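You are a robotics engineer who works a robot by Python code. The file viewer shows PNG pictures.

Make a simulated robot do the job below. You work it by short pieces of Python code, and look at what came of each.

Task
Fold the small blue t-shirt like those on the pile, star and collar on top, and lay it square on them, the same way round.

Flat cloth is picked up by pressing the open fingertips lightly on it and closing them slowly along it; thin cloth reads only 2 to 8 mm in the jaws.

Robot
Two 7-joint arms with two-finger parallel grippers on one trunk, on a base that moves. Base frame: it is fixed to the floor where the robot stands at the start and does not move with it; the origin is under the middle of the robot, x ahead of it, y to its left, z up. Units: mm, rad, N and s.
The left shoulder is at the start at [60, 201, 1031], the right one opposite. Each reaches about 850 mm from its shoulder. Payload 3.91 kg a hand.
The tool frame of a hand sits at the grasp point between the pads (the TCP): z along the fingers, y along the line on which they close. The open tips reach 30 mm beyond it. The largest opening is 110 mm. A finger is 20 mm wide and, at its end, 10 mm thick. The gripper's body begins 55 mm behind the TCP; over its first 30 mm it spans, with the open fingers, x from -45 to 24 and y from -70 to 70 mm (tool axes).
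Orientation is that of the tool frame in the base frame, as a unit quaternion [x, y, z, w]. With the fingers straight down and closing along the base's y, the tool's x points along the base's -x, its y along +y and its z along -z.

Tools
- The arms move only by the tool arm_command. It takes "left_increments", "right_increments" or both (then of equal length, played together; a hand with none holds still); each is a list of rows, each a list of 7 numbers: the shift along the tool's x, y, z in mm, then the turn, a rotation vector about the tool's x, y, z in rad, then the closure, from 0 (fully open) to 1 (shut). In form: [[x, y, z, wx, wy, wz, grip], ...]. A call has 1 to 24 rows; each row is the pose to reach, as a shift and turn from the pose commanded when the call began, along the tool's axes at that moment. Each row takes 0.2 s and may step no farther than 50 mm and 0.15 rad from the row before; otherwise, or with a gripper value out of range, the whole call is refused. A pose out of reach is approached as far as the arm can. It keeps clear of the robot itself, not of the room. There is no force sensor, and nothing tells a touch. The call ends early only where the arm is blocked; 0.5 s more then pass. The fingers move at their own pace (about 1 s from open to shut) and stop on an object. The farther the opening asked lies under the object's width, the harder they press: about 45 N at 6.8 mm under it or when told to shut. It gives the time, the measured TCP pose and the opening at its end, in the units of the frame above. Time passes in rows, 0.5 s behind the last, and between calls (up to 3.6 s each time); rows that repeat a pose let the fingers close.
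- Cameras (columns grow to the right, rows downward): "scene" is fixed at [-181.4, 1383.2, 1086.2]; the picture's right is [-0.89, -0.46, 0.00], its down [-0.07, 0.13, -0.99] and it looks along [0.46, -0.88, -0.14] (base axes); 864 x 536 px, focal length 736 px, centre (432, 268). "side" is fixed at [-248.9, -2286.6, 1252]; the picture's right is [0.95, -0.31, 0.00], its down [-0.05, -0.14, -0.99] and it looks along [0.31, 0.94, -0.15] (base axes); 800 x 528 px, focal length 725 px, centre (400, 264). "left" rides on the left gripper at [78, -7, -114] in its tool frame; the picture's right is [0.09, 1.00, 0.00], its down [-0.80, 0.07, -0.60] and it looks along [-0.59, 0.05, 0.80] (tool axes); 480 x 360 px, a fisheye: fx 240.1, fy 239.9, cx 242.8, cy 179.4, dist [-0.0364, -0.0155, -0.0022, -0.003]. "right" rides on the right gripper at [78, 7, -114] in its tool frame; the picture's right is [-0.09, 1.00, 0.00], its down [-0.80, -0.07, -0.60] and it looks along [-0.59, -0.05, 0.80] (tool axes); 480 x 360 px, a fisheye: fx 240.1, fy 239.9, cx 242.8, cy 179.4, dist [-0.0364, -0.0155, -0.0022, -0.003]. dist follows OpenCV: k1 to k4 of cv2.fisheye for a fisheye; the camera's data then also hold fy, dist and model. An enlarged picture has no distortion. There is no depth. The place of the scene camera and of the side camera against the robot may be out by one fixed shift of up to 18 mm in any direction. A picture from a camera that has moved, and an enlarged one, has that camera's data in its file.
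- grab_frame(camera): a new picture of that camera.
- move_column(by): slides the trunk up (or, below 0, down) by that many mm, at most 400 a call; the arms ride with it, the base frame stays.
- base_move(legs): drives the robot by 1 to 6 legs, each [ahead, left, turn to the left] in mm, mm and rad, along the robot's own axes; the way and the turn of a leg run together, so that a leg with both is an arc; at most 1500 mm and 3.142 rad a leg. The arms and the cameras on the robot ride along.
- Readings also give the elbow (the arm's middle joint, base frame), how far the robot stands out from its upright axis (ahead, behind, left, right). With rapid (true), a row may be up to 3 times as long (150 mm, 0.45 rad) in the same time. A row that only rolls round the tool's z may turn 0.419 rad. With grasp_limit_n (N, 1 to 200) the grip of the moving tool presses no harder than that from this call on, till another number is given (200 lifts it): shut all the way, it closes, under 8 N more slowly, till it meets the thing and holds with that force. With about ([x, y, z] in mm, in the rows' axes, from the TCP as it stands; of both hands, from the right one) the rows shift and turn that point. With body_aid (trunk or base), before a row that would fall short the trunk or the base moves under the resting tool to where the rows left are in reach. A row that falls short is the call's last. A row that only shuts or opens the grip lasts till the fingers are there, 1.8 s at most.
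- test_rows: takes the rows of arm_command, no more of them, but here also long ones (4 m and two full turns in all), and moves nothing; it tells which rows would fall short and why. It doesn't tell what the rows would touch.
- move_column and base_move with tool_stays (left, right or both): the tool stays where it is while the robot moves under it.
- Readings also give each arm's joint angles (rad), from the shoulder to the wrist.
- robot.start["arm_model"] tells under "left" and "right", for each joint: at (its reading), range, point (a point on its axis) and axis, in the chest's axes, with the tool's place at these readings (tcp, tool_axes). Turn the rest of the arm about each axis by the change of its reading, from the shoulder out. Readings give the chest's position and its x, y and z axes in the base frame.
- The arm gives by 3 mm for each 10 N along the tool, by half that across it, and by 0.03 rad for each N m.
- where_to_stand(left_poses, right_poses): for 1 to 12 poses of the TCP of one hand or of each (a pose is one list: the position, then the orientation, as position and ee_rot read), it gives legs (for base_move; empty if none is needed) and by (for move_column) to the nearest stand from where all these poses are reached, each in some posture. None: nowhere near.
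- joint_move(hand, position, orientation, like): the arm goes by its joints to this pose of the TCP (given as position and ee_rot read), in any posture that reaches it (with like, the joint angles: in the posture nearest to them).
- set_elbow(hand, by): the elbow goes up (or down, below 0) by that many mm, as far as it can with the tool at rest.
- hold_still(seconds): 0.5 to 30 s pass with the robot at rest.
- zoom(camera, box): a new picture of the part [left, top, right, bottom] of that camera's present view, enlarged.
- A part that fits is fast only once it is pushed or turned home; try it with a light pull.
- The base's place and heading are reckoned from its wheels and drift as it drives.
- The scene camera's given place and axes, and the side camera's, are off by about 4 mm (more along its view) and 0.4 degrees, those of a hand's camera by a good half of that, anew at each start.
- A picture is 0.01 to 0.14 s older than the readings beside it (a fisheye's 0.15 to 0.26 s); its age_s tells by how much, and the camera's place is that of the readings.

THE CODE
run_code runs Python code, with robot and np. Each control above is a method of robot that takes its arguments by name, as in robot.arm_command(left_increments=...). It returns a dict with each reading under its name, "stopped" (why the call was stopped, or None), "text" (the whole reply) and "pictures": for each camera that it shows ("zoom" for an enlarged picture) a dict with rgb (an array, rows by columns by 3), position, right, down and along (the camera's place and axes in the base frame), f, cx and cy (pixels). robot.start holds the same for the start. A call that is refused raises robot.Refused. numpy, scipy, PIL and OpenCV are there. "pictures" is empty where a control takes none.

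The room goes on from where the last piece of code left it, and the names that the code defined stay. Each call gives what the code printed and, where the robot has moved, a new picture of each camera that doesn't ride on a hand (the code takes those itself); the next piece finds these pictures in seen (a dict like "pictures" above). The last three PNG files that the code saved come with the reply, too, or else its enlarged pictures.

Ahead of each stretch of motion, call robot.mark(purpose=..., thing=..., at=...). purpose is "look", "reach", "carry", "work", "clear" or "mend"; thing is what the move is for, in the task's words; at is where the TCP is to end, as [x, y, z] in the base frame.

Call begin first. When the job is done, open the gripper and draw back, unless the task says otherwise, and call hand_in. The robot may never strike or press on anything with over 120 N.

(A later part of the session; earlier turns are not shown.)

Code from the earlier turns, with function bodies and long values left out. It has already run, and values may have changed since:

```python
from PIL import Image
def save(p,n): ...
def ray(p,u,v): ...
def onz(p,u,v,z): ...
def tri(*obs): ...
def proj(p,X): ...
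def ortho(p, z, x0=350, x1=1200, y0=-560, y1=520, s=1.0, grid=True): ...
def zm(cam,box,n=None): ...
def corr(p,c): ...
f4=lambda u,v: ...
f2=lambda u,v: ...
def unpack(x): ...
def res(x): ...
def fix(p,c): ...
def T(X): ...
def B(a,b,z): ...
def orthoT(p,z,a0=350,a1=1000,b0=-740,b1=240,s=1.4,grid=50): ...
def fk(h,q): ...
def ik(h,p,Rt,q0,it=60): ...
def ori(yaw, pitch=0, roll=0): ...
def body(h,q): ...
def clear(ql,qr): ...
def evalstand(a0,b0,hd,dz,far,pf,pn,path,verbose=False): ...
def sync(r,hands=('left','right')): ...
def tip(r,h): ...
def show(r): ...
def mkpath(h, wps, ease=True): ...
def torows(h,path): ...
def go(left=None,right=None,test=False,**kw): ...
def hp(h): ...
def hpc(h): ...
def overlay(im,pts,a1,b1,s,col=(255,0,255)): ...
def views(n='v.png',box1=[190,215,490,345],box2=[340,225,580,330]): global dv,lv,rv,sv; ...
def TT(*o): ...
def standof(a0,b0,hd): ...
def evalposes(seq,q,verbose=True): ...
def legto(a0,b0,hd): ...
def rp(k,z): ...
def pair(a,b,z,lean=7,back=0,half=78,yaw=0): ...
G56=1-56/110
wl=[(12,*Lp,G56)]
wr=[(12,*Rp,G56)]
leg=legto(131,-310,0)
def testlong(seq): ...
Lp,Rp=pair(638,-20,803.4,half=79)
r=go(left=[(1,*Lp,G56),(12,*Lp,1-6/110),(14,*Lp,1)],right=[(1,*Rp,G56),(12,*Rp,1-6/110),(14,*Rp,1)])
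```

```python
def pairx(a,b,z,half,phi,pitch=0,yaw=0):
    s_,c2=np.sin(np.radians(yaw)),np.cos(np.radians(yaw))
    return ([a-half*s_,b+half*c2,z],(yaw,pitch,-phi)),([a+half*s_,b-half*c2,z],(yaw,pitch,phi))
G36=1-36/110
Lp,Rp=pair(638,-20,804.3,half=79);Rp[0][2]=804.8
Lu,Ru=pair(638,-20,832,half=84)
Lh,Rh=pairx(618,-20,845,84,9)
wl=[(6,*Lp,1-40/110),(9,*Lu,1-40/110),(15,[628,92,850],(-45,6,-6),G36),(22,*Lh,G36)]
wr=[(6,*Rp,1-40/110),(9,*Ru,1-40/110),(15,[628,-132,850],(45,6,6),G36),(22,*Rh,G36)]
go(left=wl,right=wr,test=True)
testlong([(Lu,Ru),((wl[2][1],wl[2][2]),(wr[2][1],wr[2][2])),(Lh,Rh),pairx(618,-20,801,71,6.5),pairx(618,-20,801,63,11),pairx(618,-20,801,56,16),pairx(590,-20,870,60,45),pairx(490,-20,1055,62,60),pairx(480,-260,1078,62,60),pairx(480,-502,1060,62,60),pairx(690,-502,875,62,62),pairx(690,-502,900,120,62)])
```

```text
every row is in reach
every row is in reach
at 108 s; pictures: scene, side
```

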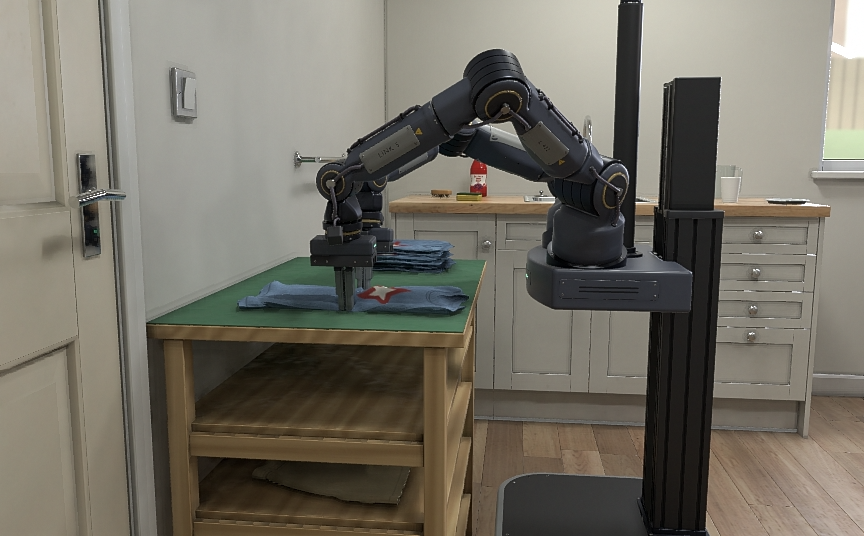

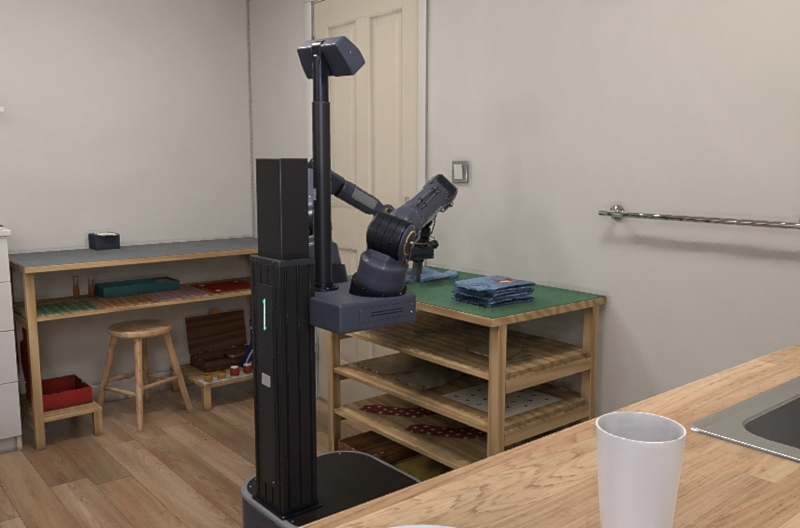

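```python
robot.mark(purpose='mend',thing='small blue t-shirt',at=B(618,68,875).round().tolist())
r=go(left=wl,right=wr)
views()
o1=orthoT(lv,808,480,760,-140,120,3,10);o2=orthoT(rv,808,480,760,-160,100,3,10)
Image.fromarray(np.hstack([np.array(o1),np.array(o2)])).save('o1.png')
```

```text
t 124.4 stopped None chest [235.8, -238.6, 1029.7]
left tipT [617.5  60.8 845.7] err [-0.4 -3.2  0.7] rot err mrad [-1.9  0.5 -0.9] w 36.3 q [0.641, 0.634, 0.375, 1.51, -0.476, 1.018, -0.091] elbowT [ 350.3   98.5 1246.1]
right tipT [ 618.5 -105.9  844.5] err [ 0.4 -1.8 -0.5] rot err mrad [-1.6 -3.5  2.9] w 36.3 q [-0.593, 1.225, 0.225, 1.049, -0.424, 1.042, 0.929] elbowT [ 454.1 -381.  1202.6]
at 124 s; pictures: scene, side, hands.png, v.png, o1.png
```

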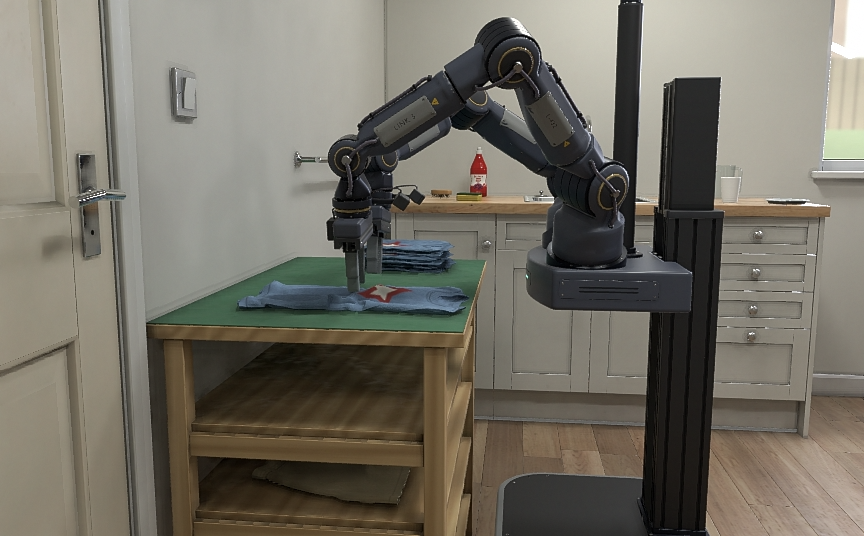

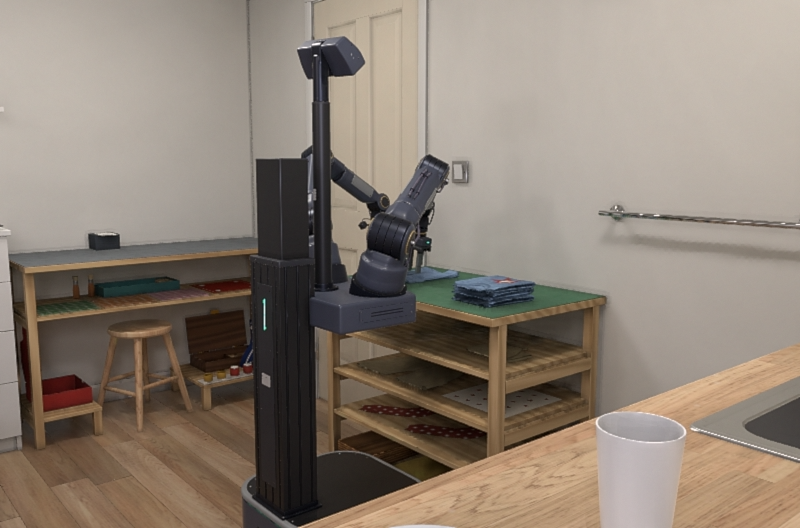

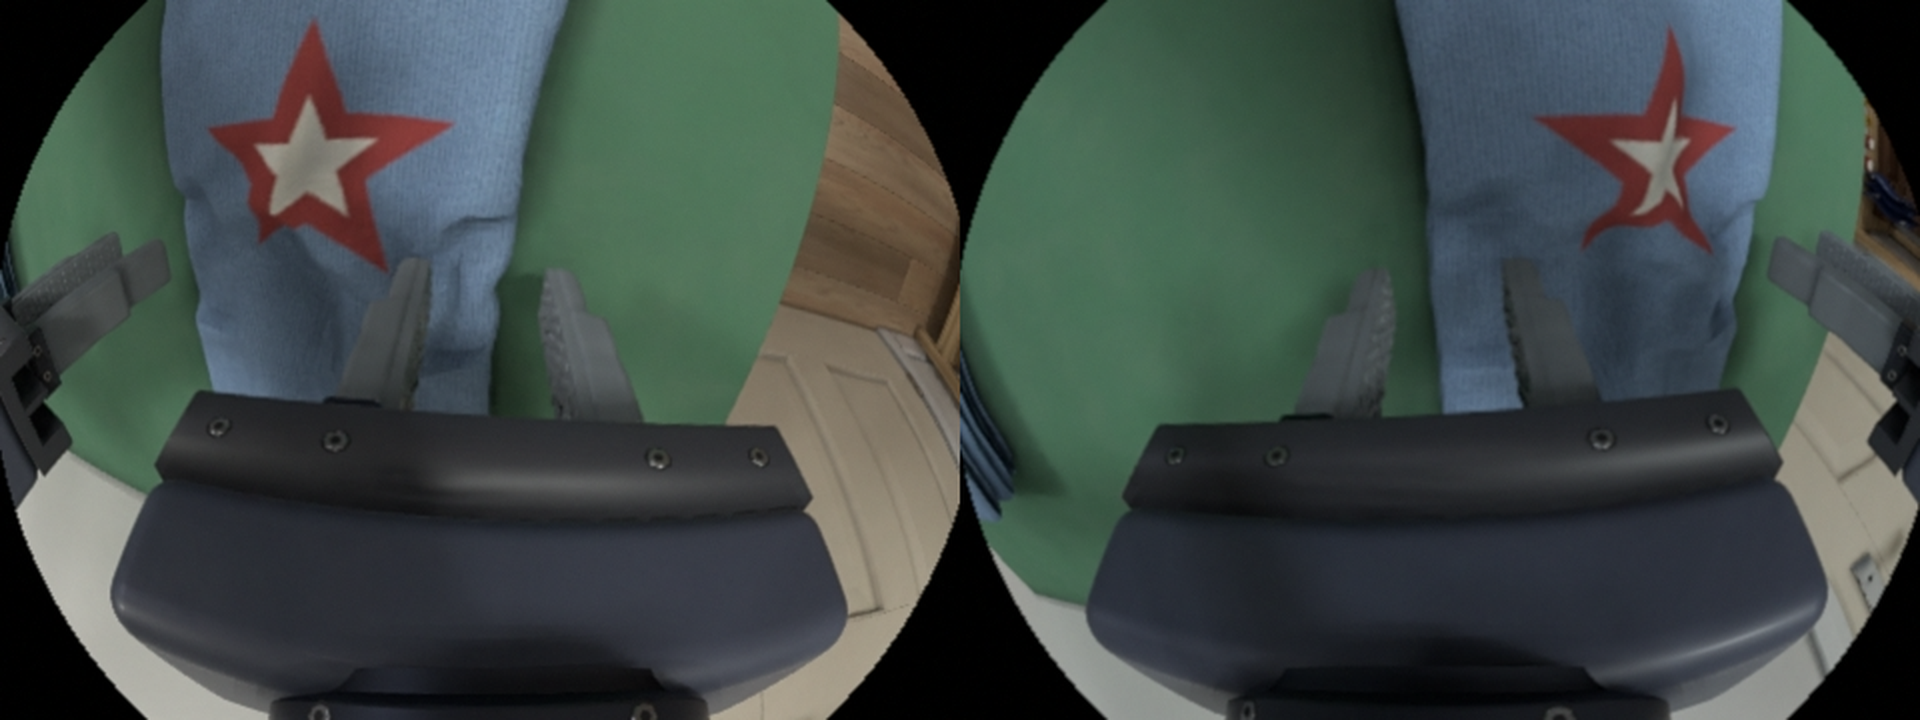

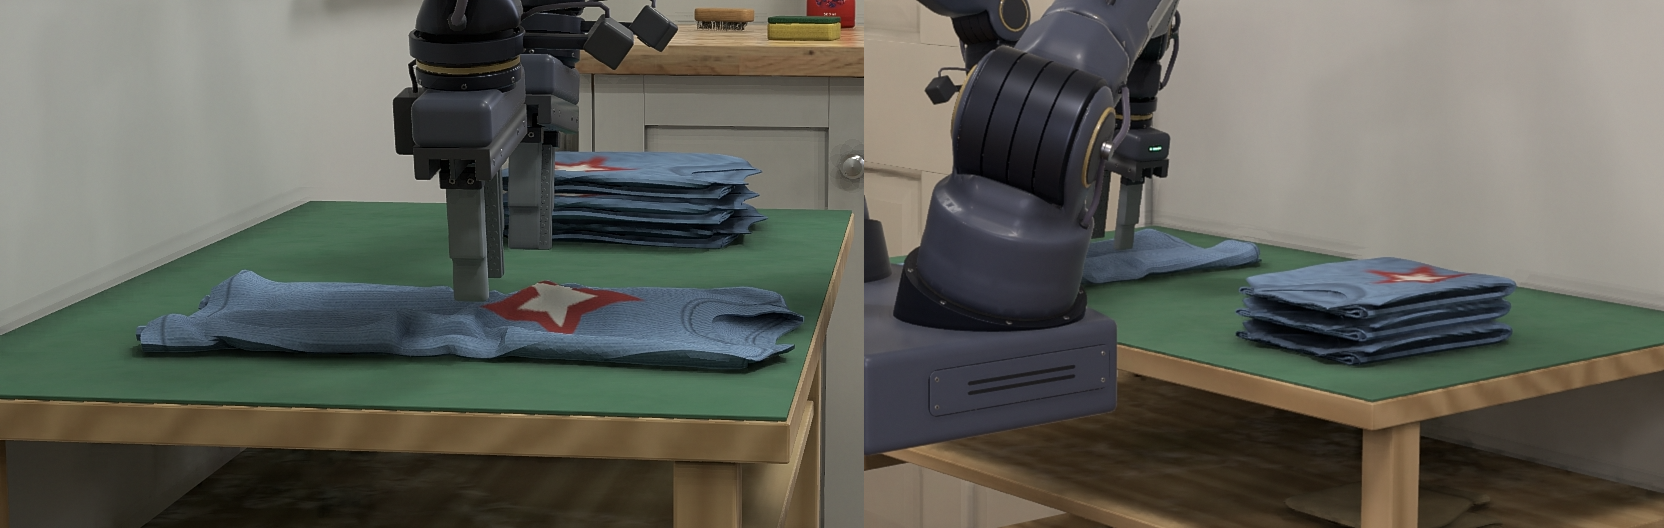

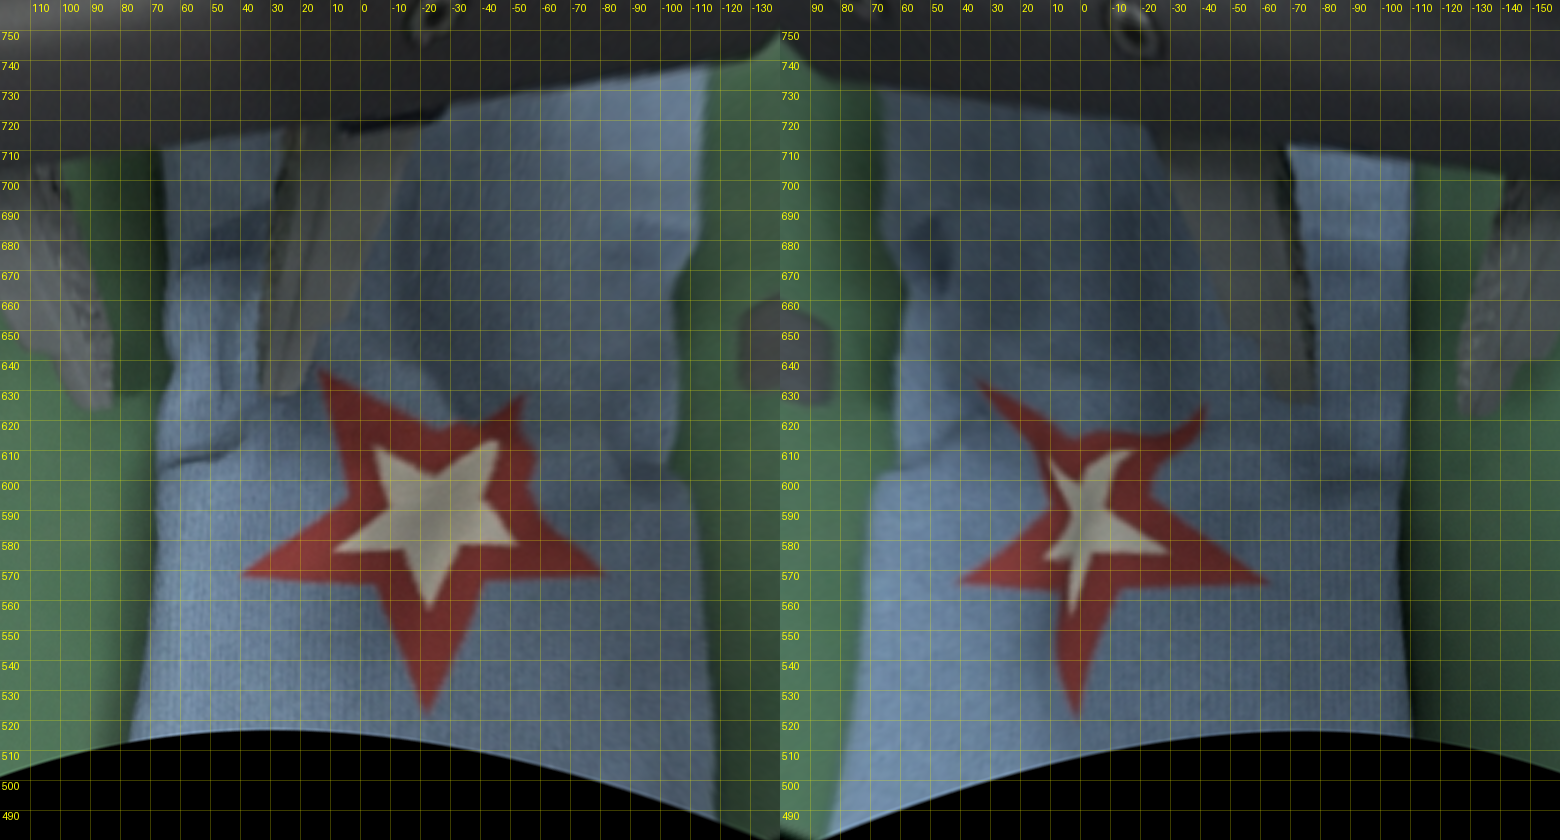

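```python
Lp,Rp=pairx(622,-19,800.6,74,6.5)
robot.mark(purpose='reach',thing='small blue t-shirt',at=B(622,57,832).round().tolist())
r=go(left=[(6,*Lp,G36)],right=[(6,*Rp,G36)])
views()
```

```text
t 125.9 stopped None chest [234.5, -239.2, 1032.9]
left tipT [620.2  54.2 803.6] err [-1.8 -0.8  3. ] rot err mrad [-0.8  0.9  2.7] w 36.3 q [0.609, 0.716, 0.339, 1.538, -0.572, 0.913, -0.002] elbowT [ 373.3   97.3 1228.9]
right tipT [622.8 -95.8 803.6] err [ 0.7 -2.8  3. ] rot err mrad [-1.  -2.8 -5.6] w 36.0 q [-0.618, 1.346, 0.194, 0.953, -0.438, 1.044, 0.939] elbowT [ 457.6 -358.2 1168.3]
at 126 s; pictures: scene, side, hands.png, v.png
```

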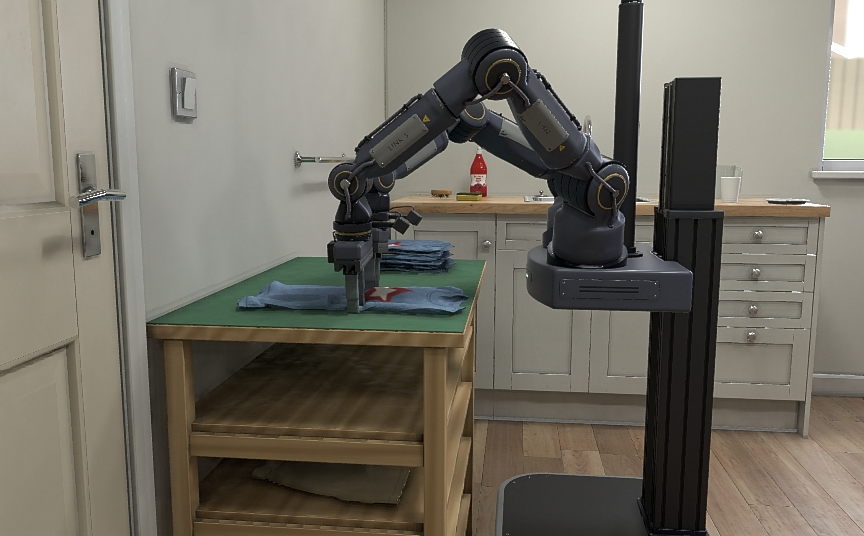

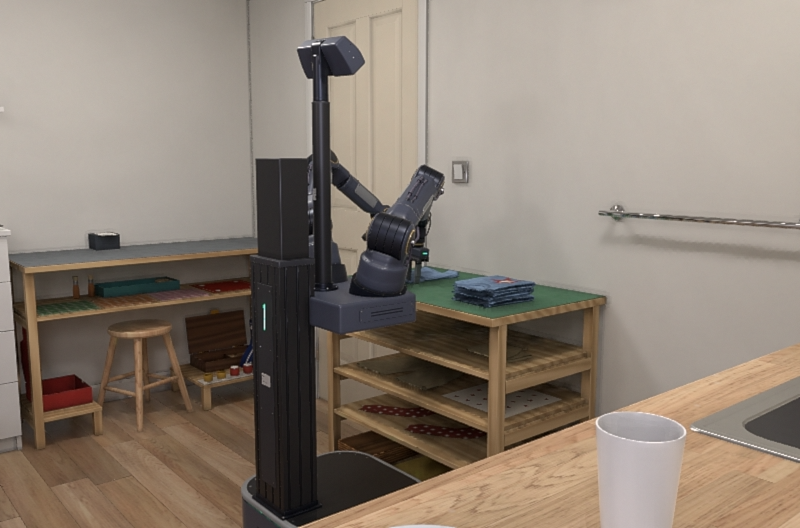

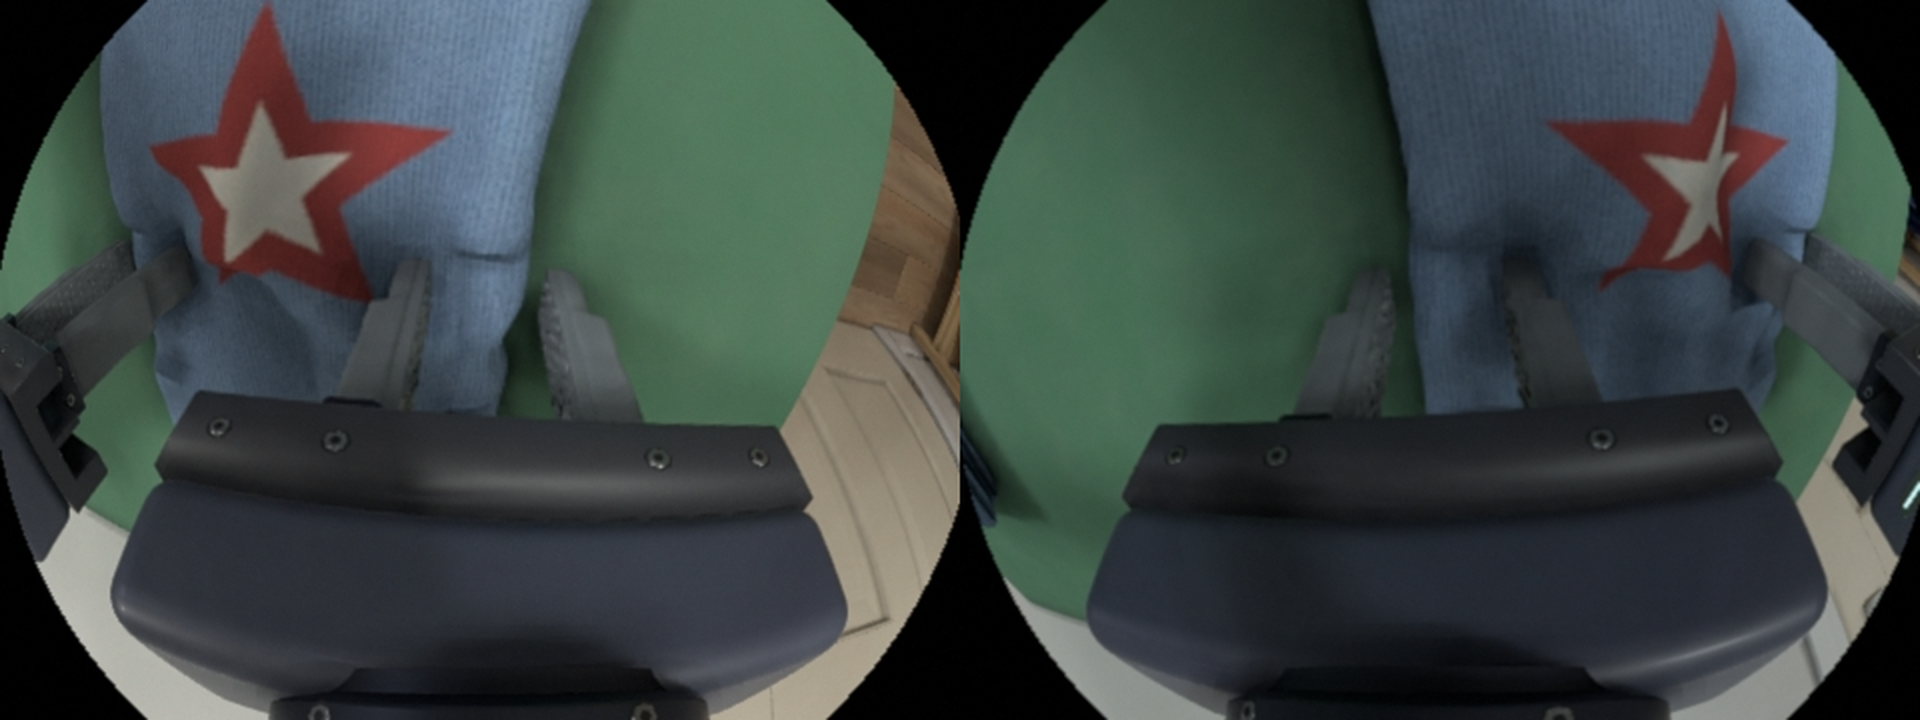

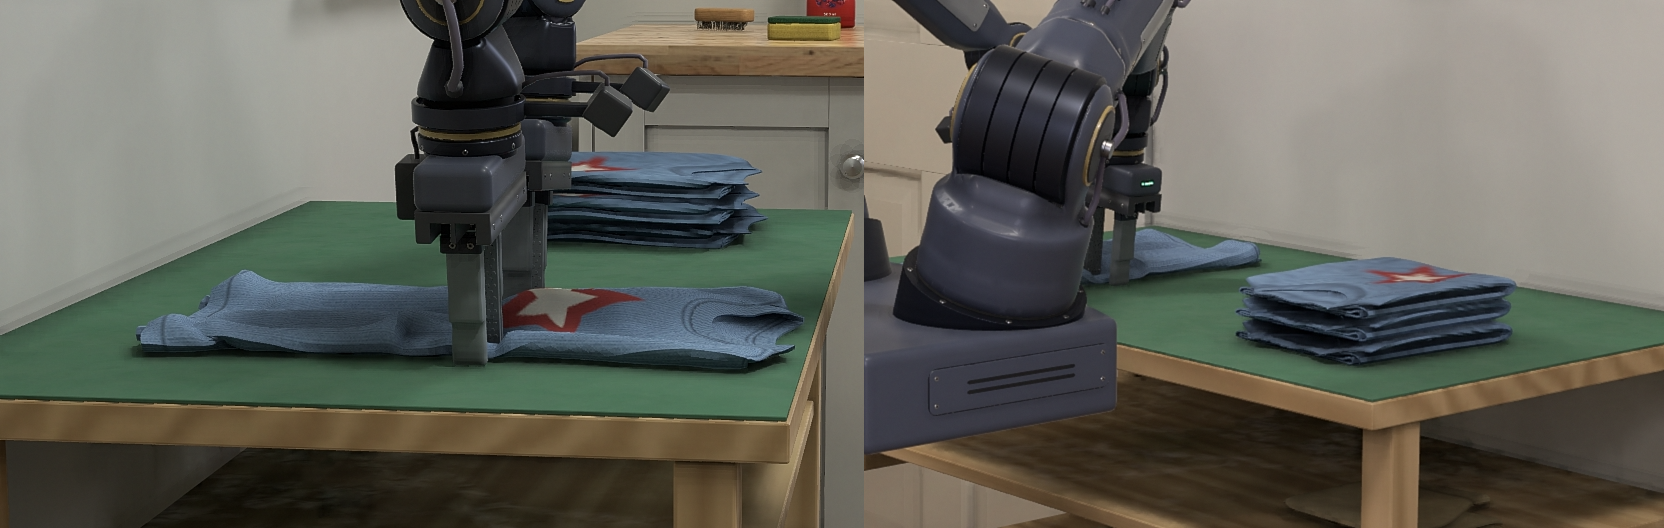

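```python
robot.mark(purpose='work',thing='small blue t-shirt',at=B(622,48,832).round().tolist())
A1=pairx(622,-19,801.4,67,10);A2=pairx(622,-19,801.4,60.5,15);A3=pairx(622,-19,801.8,59.5,16)
wl=[(5,*A1[0],1-22/110),(10,*A2[0],1-9/110),(12,*A3[0],1)];wr=[(5,*A1[1],1-22/110),(10,*A2[1],1-9/110),(12,*A3[1],1)]
go(left=wl,right=wr,test=True)
r=go(left=wl,right=wr)
views()
```

```text
every row is in reach
t 128.7 stopped None chest [234.5, -238.9, 1032.6]
left tipT [620.2  37.8 803.8] err [-1.7 -2.8  2.1] rot err mrad [ 3.1  3.8 -0.9] w 5.3 q [0.703, 0.752, 0.426, 1.494, -0.44, 0.962, -0.131] elbowT [ 366.3  117.8 1210. ]
right tipT [621.2 -80.2 803. ] err [-1.1 -1.7  1.2] rot err mrad [ 1.4 -6.4 -5.4] w 3.8 q [-0.55, 1.309, 0.253, 1.052, -0.405, 0.869, 0.899] elbowT [ 468.6 -378.5 1170.7]
at 129 s; pictures: scene, side, hands.png, v.png
```

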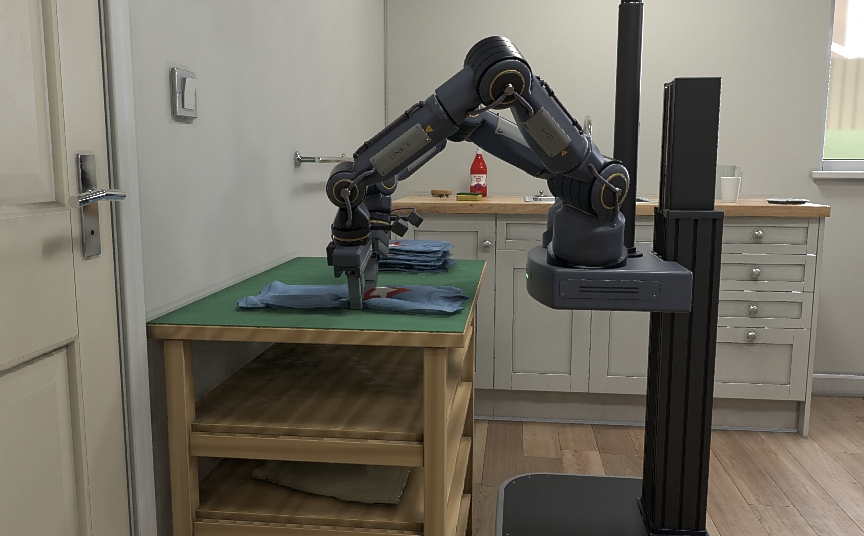

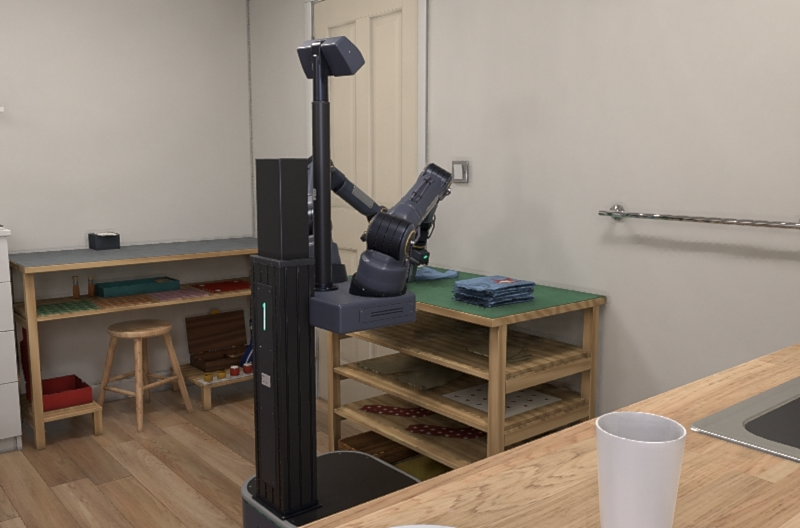

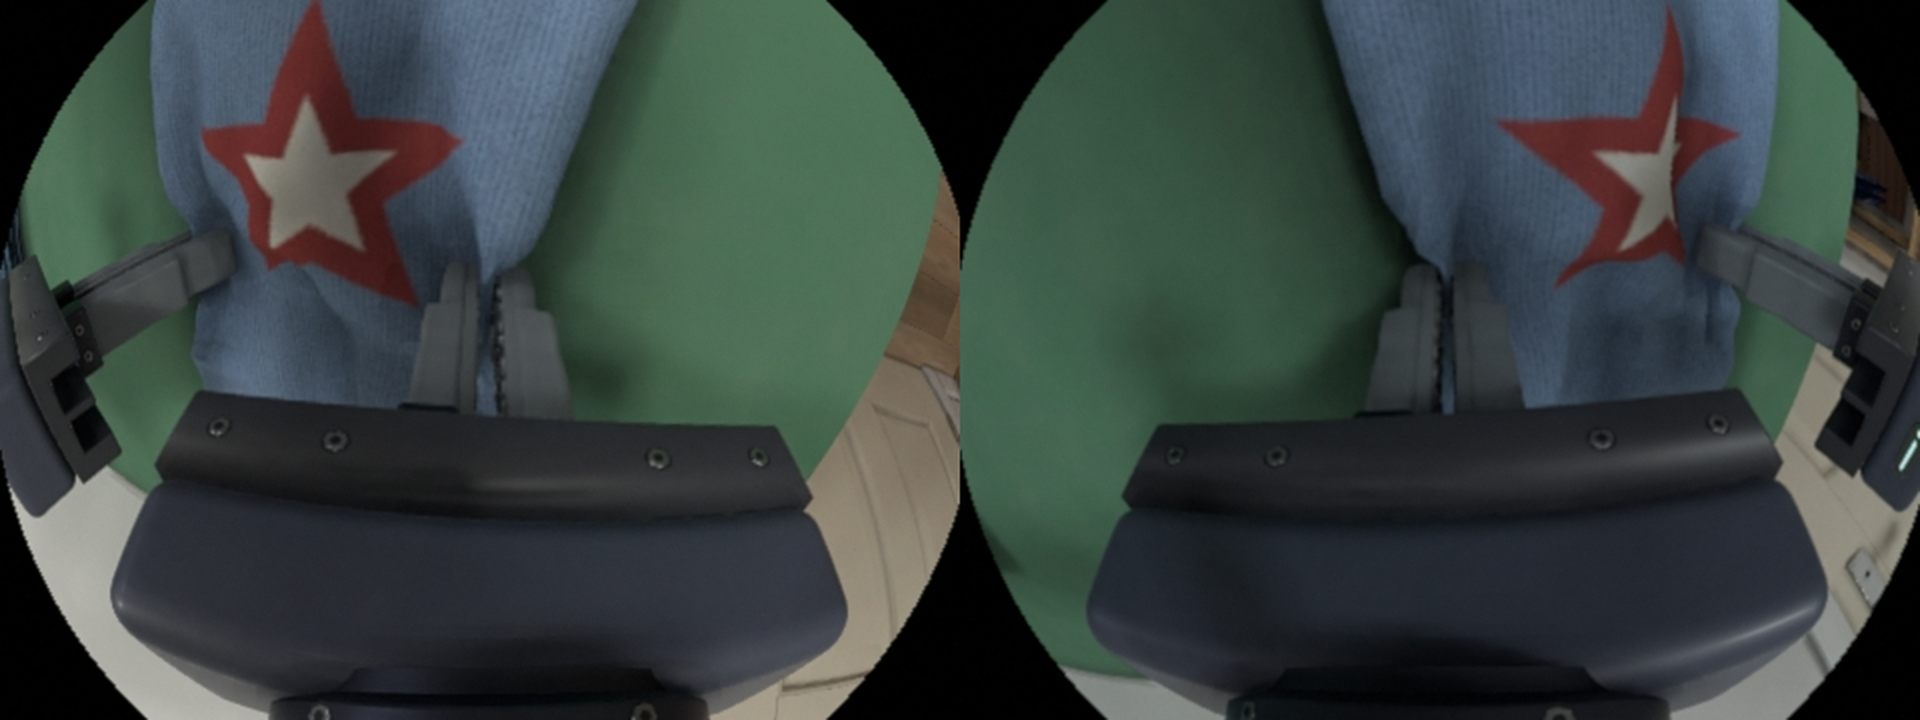

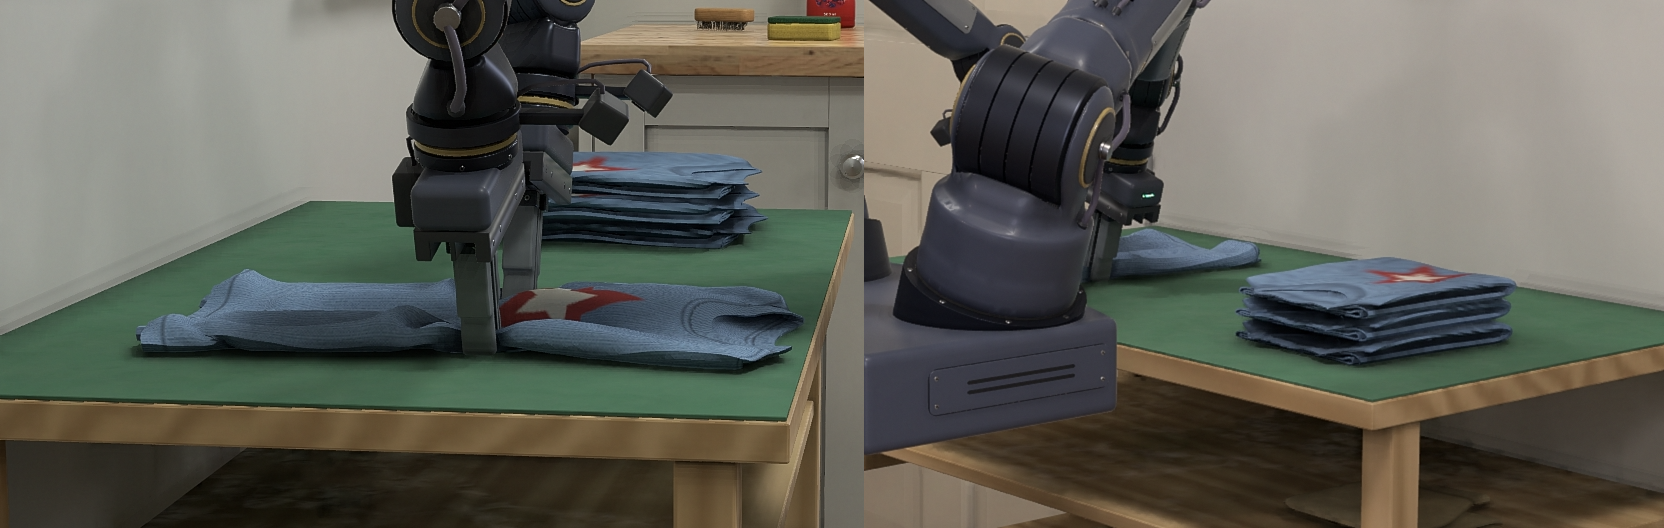

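```python
robot.mark(purpose='work',thing='small blue t-shirt',at=B(580,68,915).round().tolist())
A1=pairx(615,-19,830,61,24);A2=pairx(578,-19,895,64,48)
r=go(left=[(3,*A1[0],1),(9,*A2[0],1)],right=[(3,*A1[1],1),(9,*A2[1],1)])
views(box1=[220,190,490,345],box2=[390,215,550,315])
```

```text
t 131.0 stopped None chest [235.0, -238.7, 1032.5]
left tipT [577.1  41.6 896.8] err [-0.9 -3.4  1.7] rot err mrad [-3.  -0.1  2. ] w 5.5 q [1.056, 0.738, 0.667, 1.379, 0.002, 1.379, -0.476] elbowT [ 302.9  166.2 1198. ]
right tipT [578.1 -85.  896.2] err [-0.1 -2.   1.1] rot err mrad [ 3.1 -4.6 -2.5] w 3.4 q [-0.141, 1.079, 0.632, 1.581, -0.297, 0.365, 0.679] elbowT [ 485.3 -528.7 1195. ]
at 131 s; pictures: scene, side, hands.png, v.png
```

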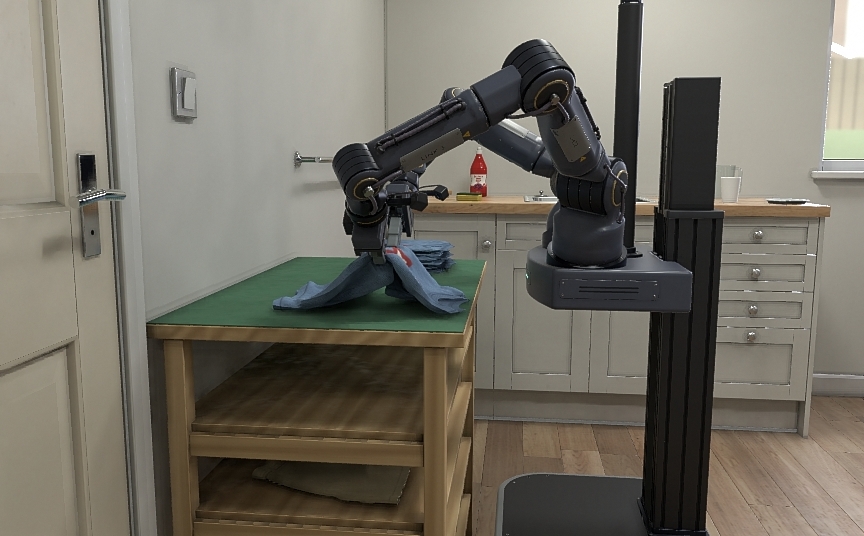

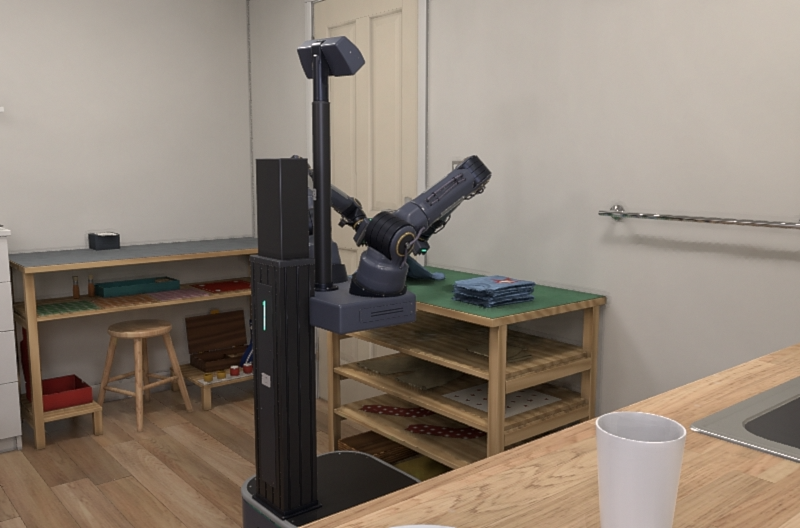

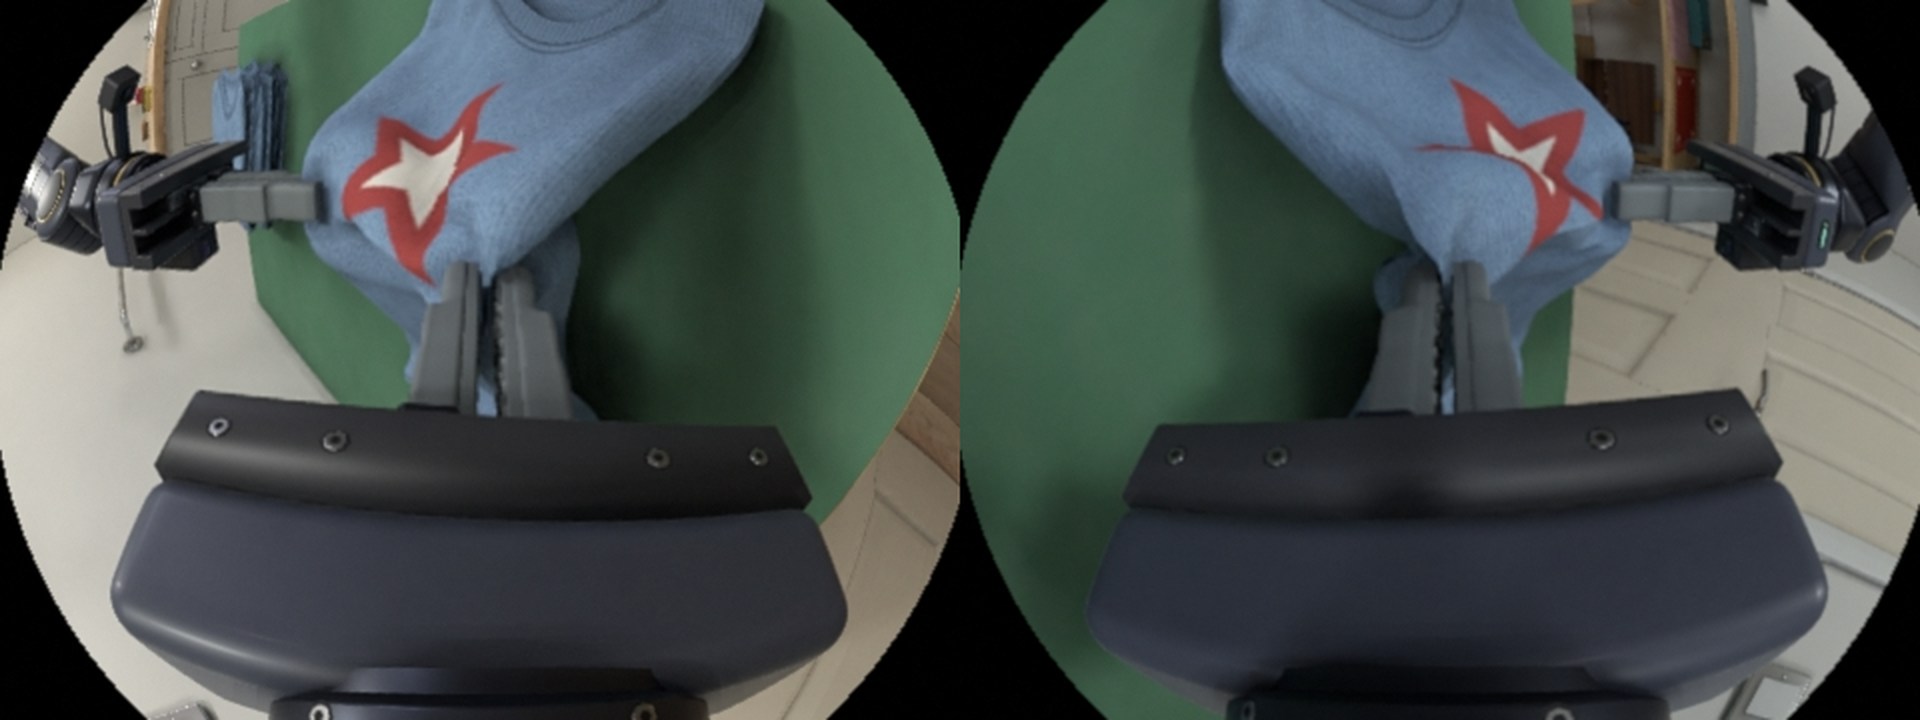

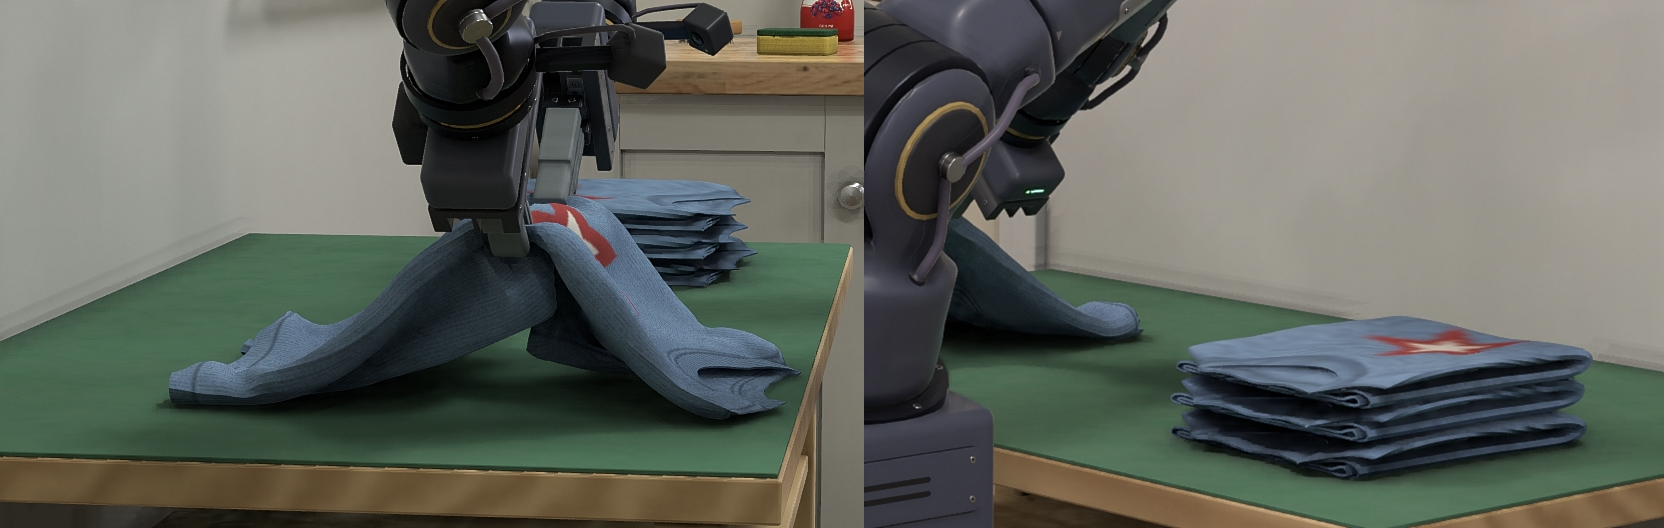

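```python
for uv in[(575,230),(580,260),(570,320)]:
    print(uv,TT((sv,556,305),(lv,uv[0]/2,uv[1]/2)))
print(TT((lv,578/2,245/2),(rv,(1378-960)/2,290/2)))
e1=zm('scene',[300,235,470,325],'e1.png')
e2=zm('left',[200,60,380,230],'e2.png');e3=zm('right',[120,60,300,230],'e3.png')
```

```text
(575, 230) (array([554.1,  52.4, 861.6]), [5.9, 5.9])
(580, 260) (array([556.9,  60.6, 865.2]), [10.6, 10.6])
(570, 320) (array([562.5,  71.7, 873.9]), [20.4, 20.4])
(array([630. , -19.8, 762.8]), [16.6, 16.6])
at 131 s; pictures: e1.png, e2.png, e3.png
```

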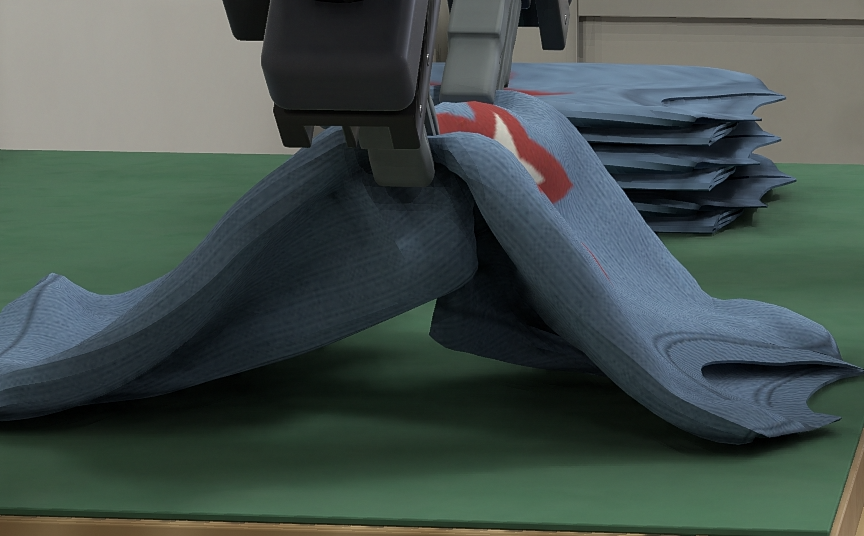

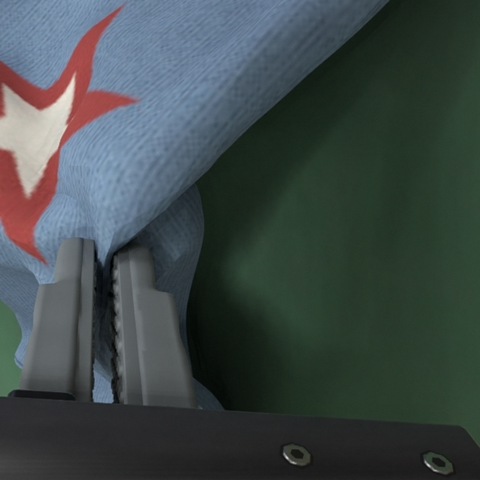

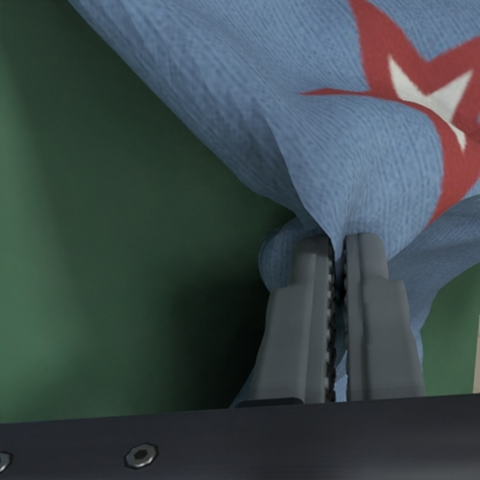

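```python
robot.mark(purpose='work',thing='small blue t-shirt',at=B(492,72,1055).round().tolist())
A1=pairx(540,-19,955,65,62);A2=pairx(492,-25,1045,65,68)
wl=[(6,*A1[0],1),(14,*A2[0],1)];wr=[(6,*A1[1],1),(14,*A2[1],1)]
go(left=wl,right=wr,test=True)
testlong([A1,A2,pairx(485,-260,1080,65,72),pairx(480,-502,1070,65,75),pairx(690,-502,875,65,75),pairx(690,-502,880,120,75)])
```

```text
every row is in reach
every row is in reach
at 131 s; pictures: scene, side
```

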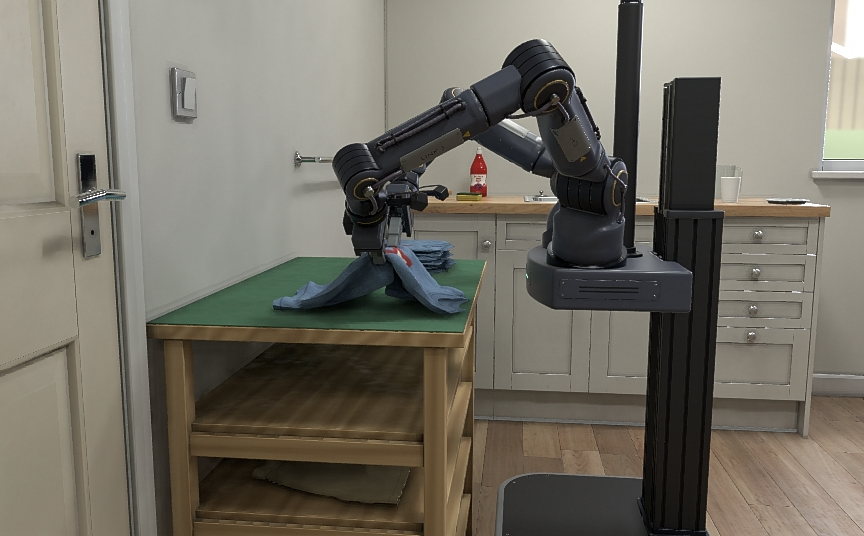

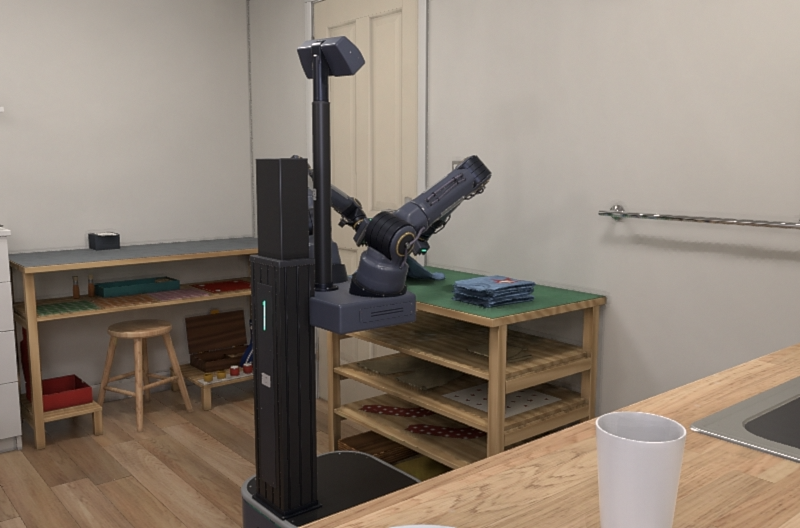

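```python
r=go(left=wl,right=wr)
views(box1=[310,150,530,330],box2=[380,180,560,315])
```

```text
t 134.6 stopped None chest [234.4, -239.2, 1031.2]
left tipT [ 490.4   37.1 1046.7] err [-1.6 -2.9  1.7] rot err mrad [-0.5  0.2  0.9] w 5.0 q [1.363, 0.499, 0.834, 1.48, 0.351, 1.756, -0.524] elbowT [ 224.7  145.3 1255.5]
right tipT [ 492.7  -92.3 1044.6] err [ 0.7 -2.3 -0.3] rot err mrad [-4.1  0.  -0.7] w 3.4 q [0.098, 0.885, 1.025, 1.915, -0.154, 0.157, 0.663] elbowT [ 449.7 -605.8 1223.6]
at 136 s; pictures: scene, side, hands.png, v.png
```

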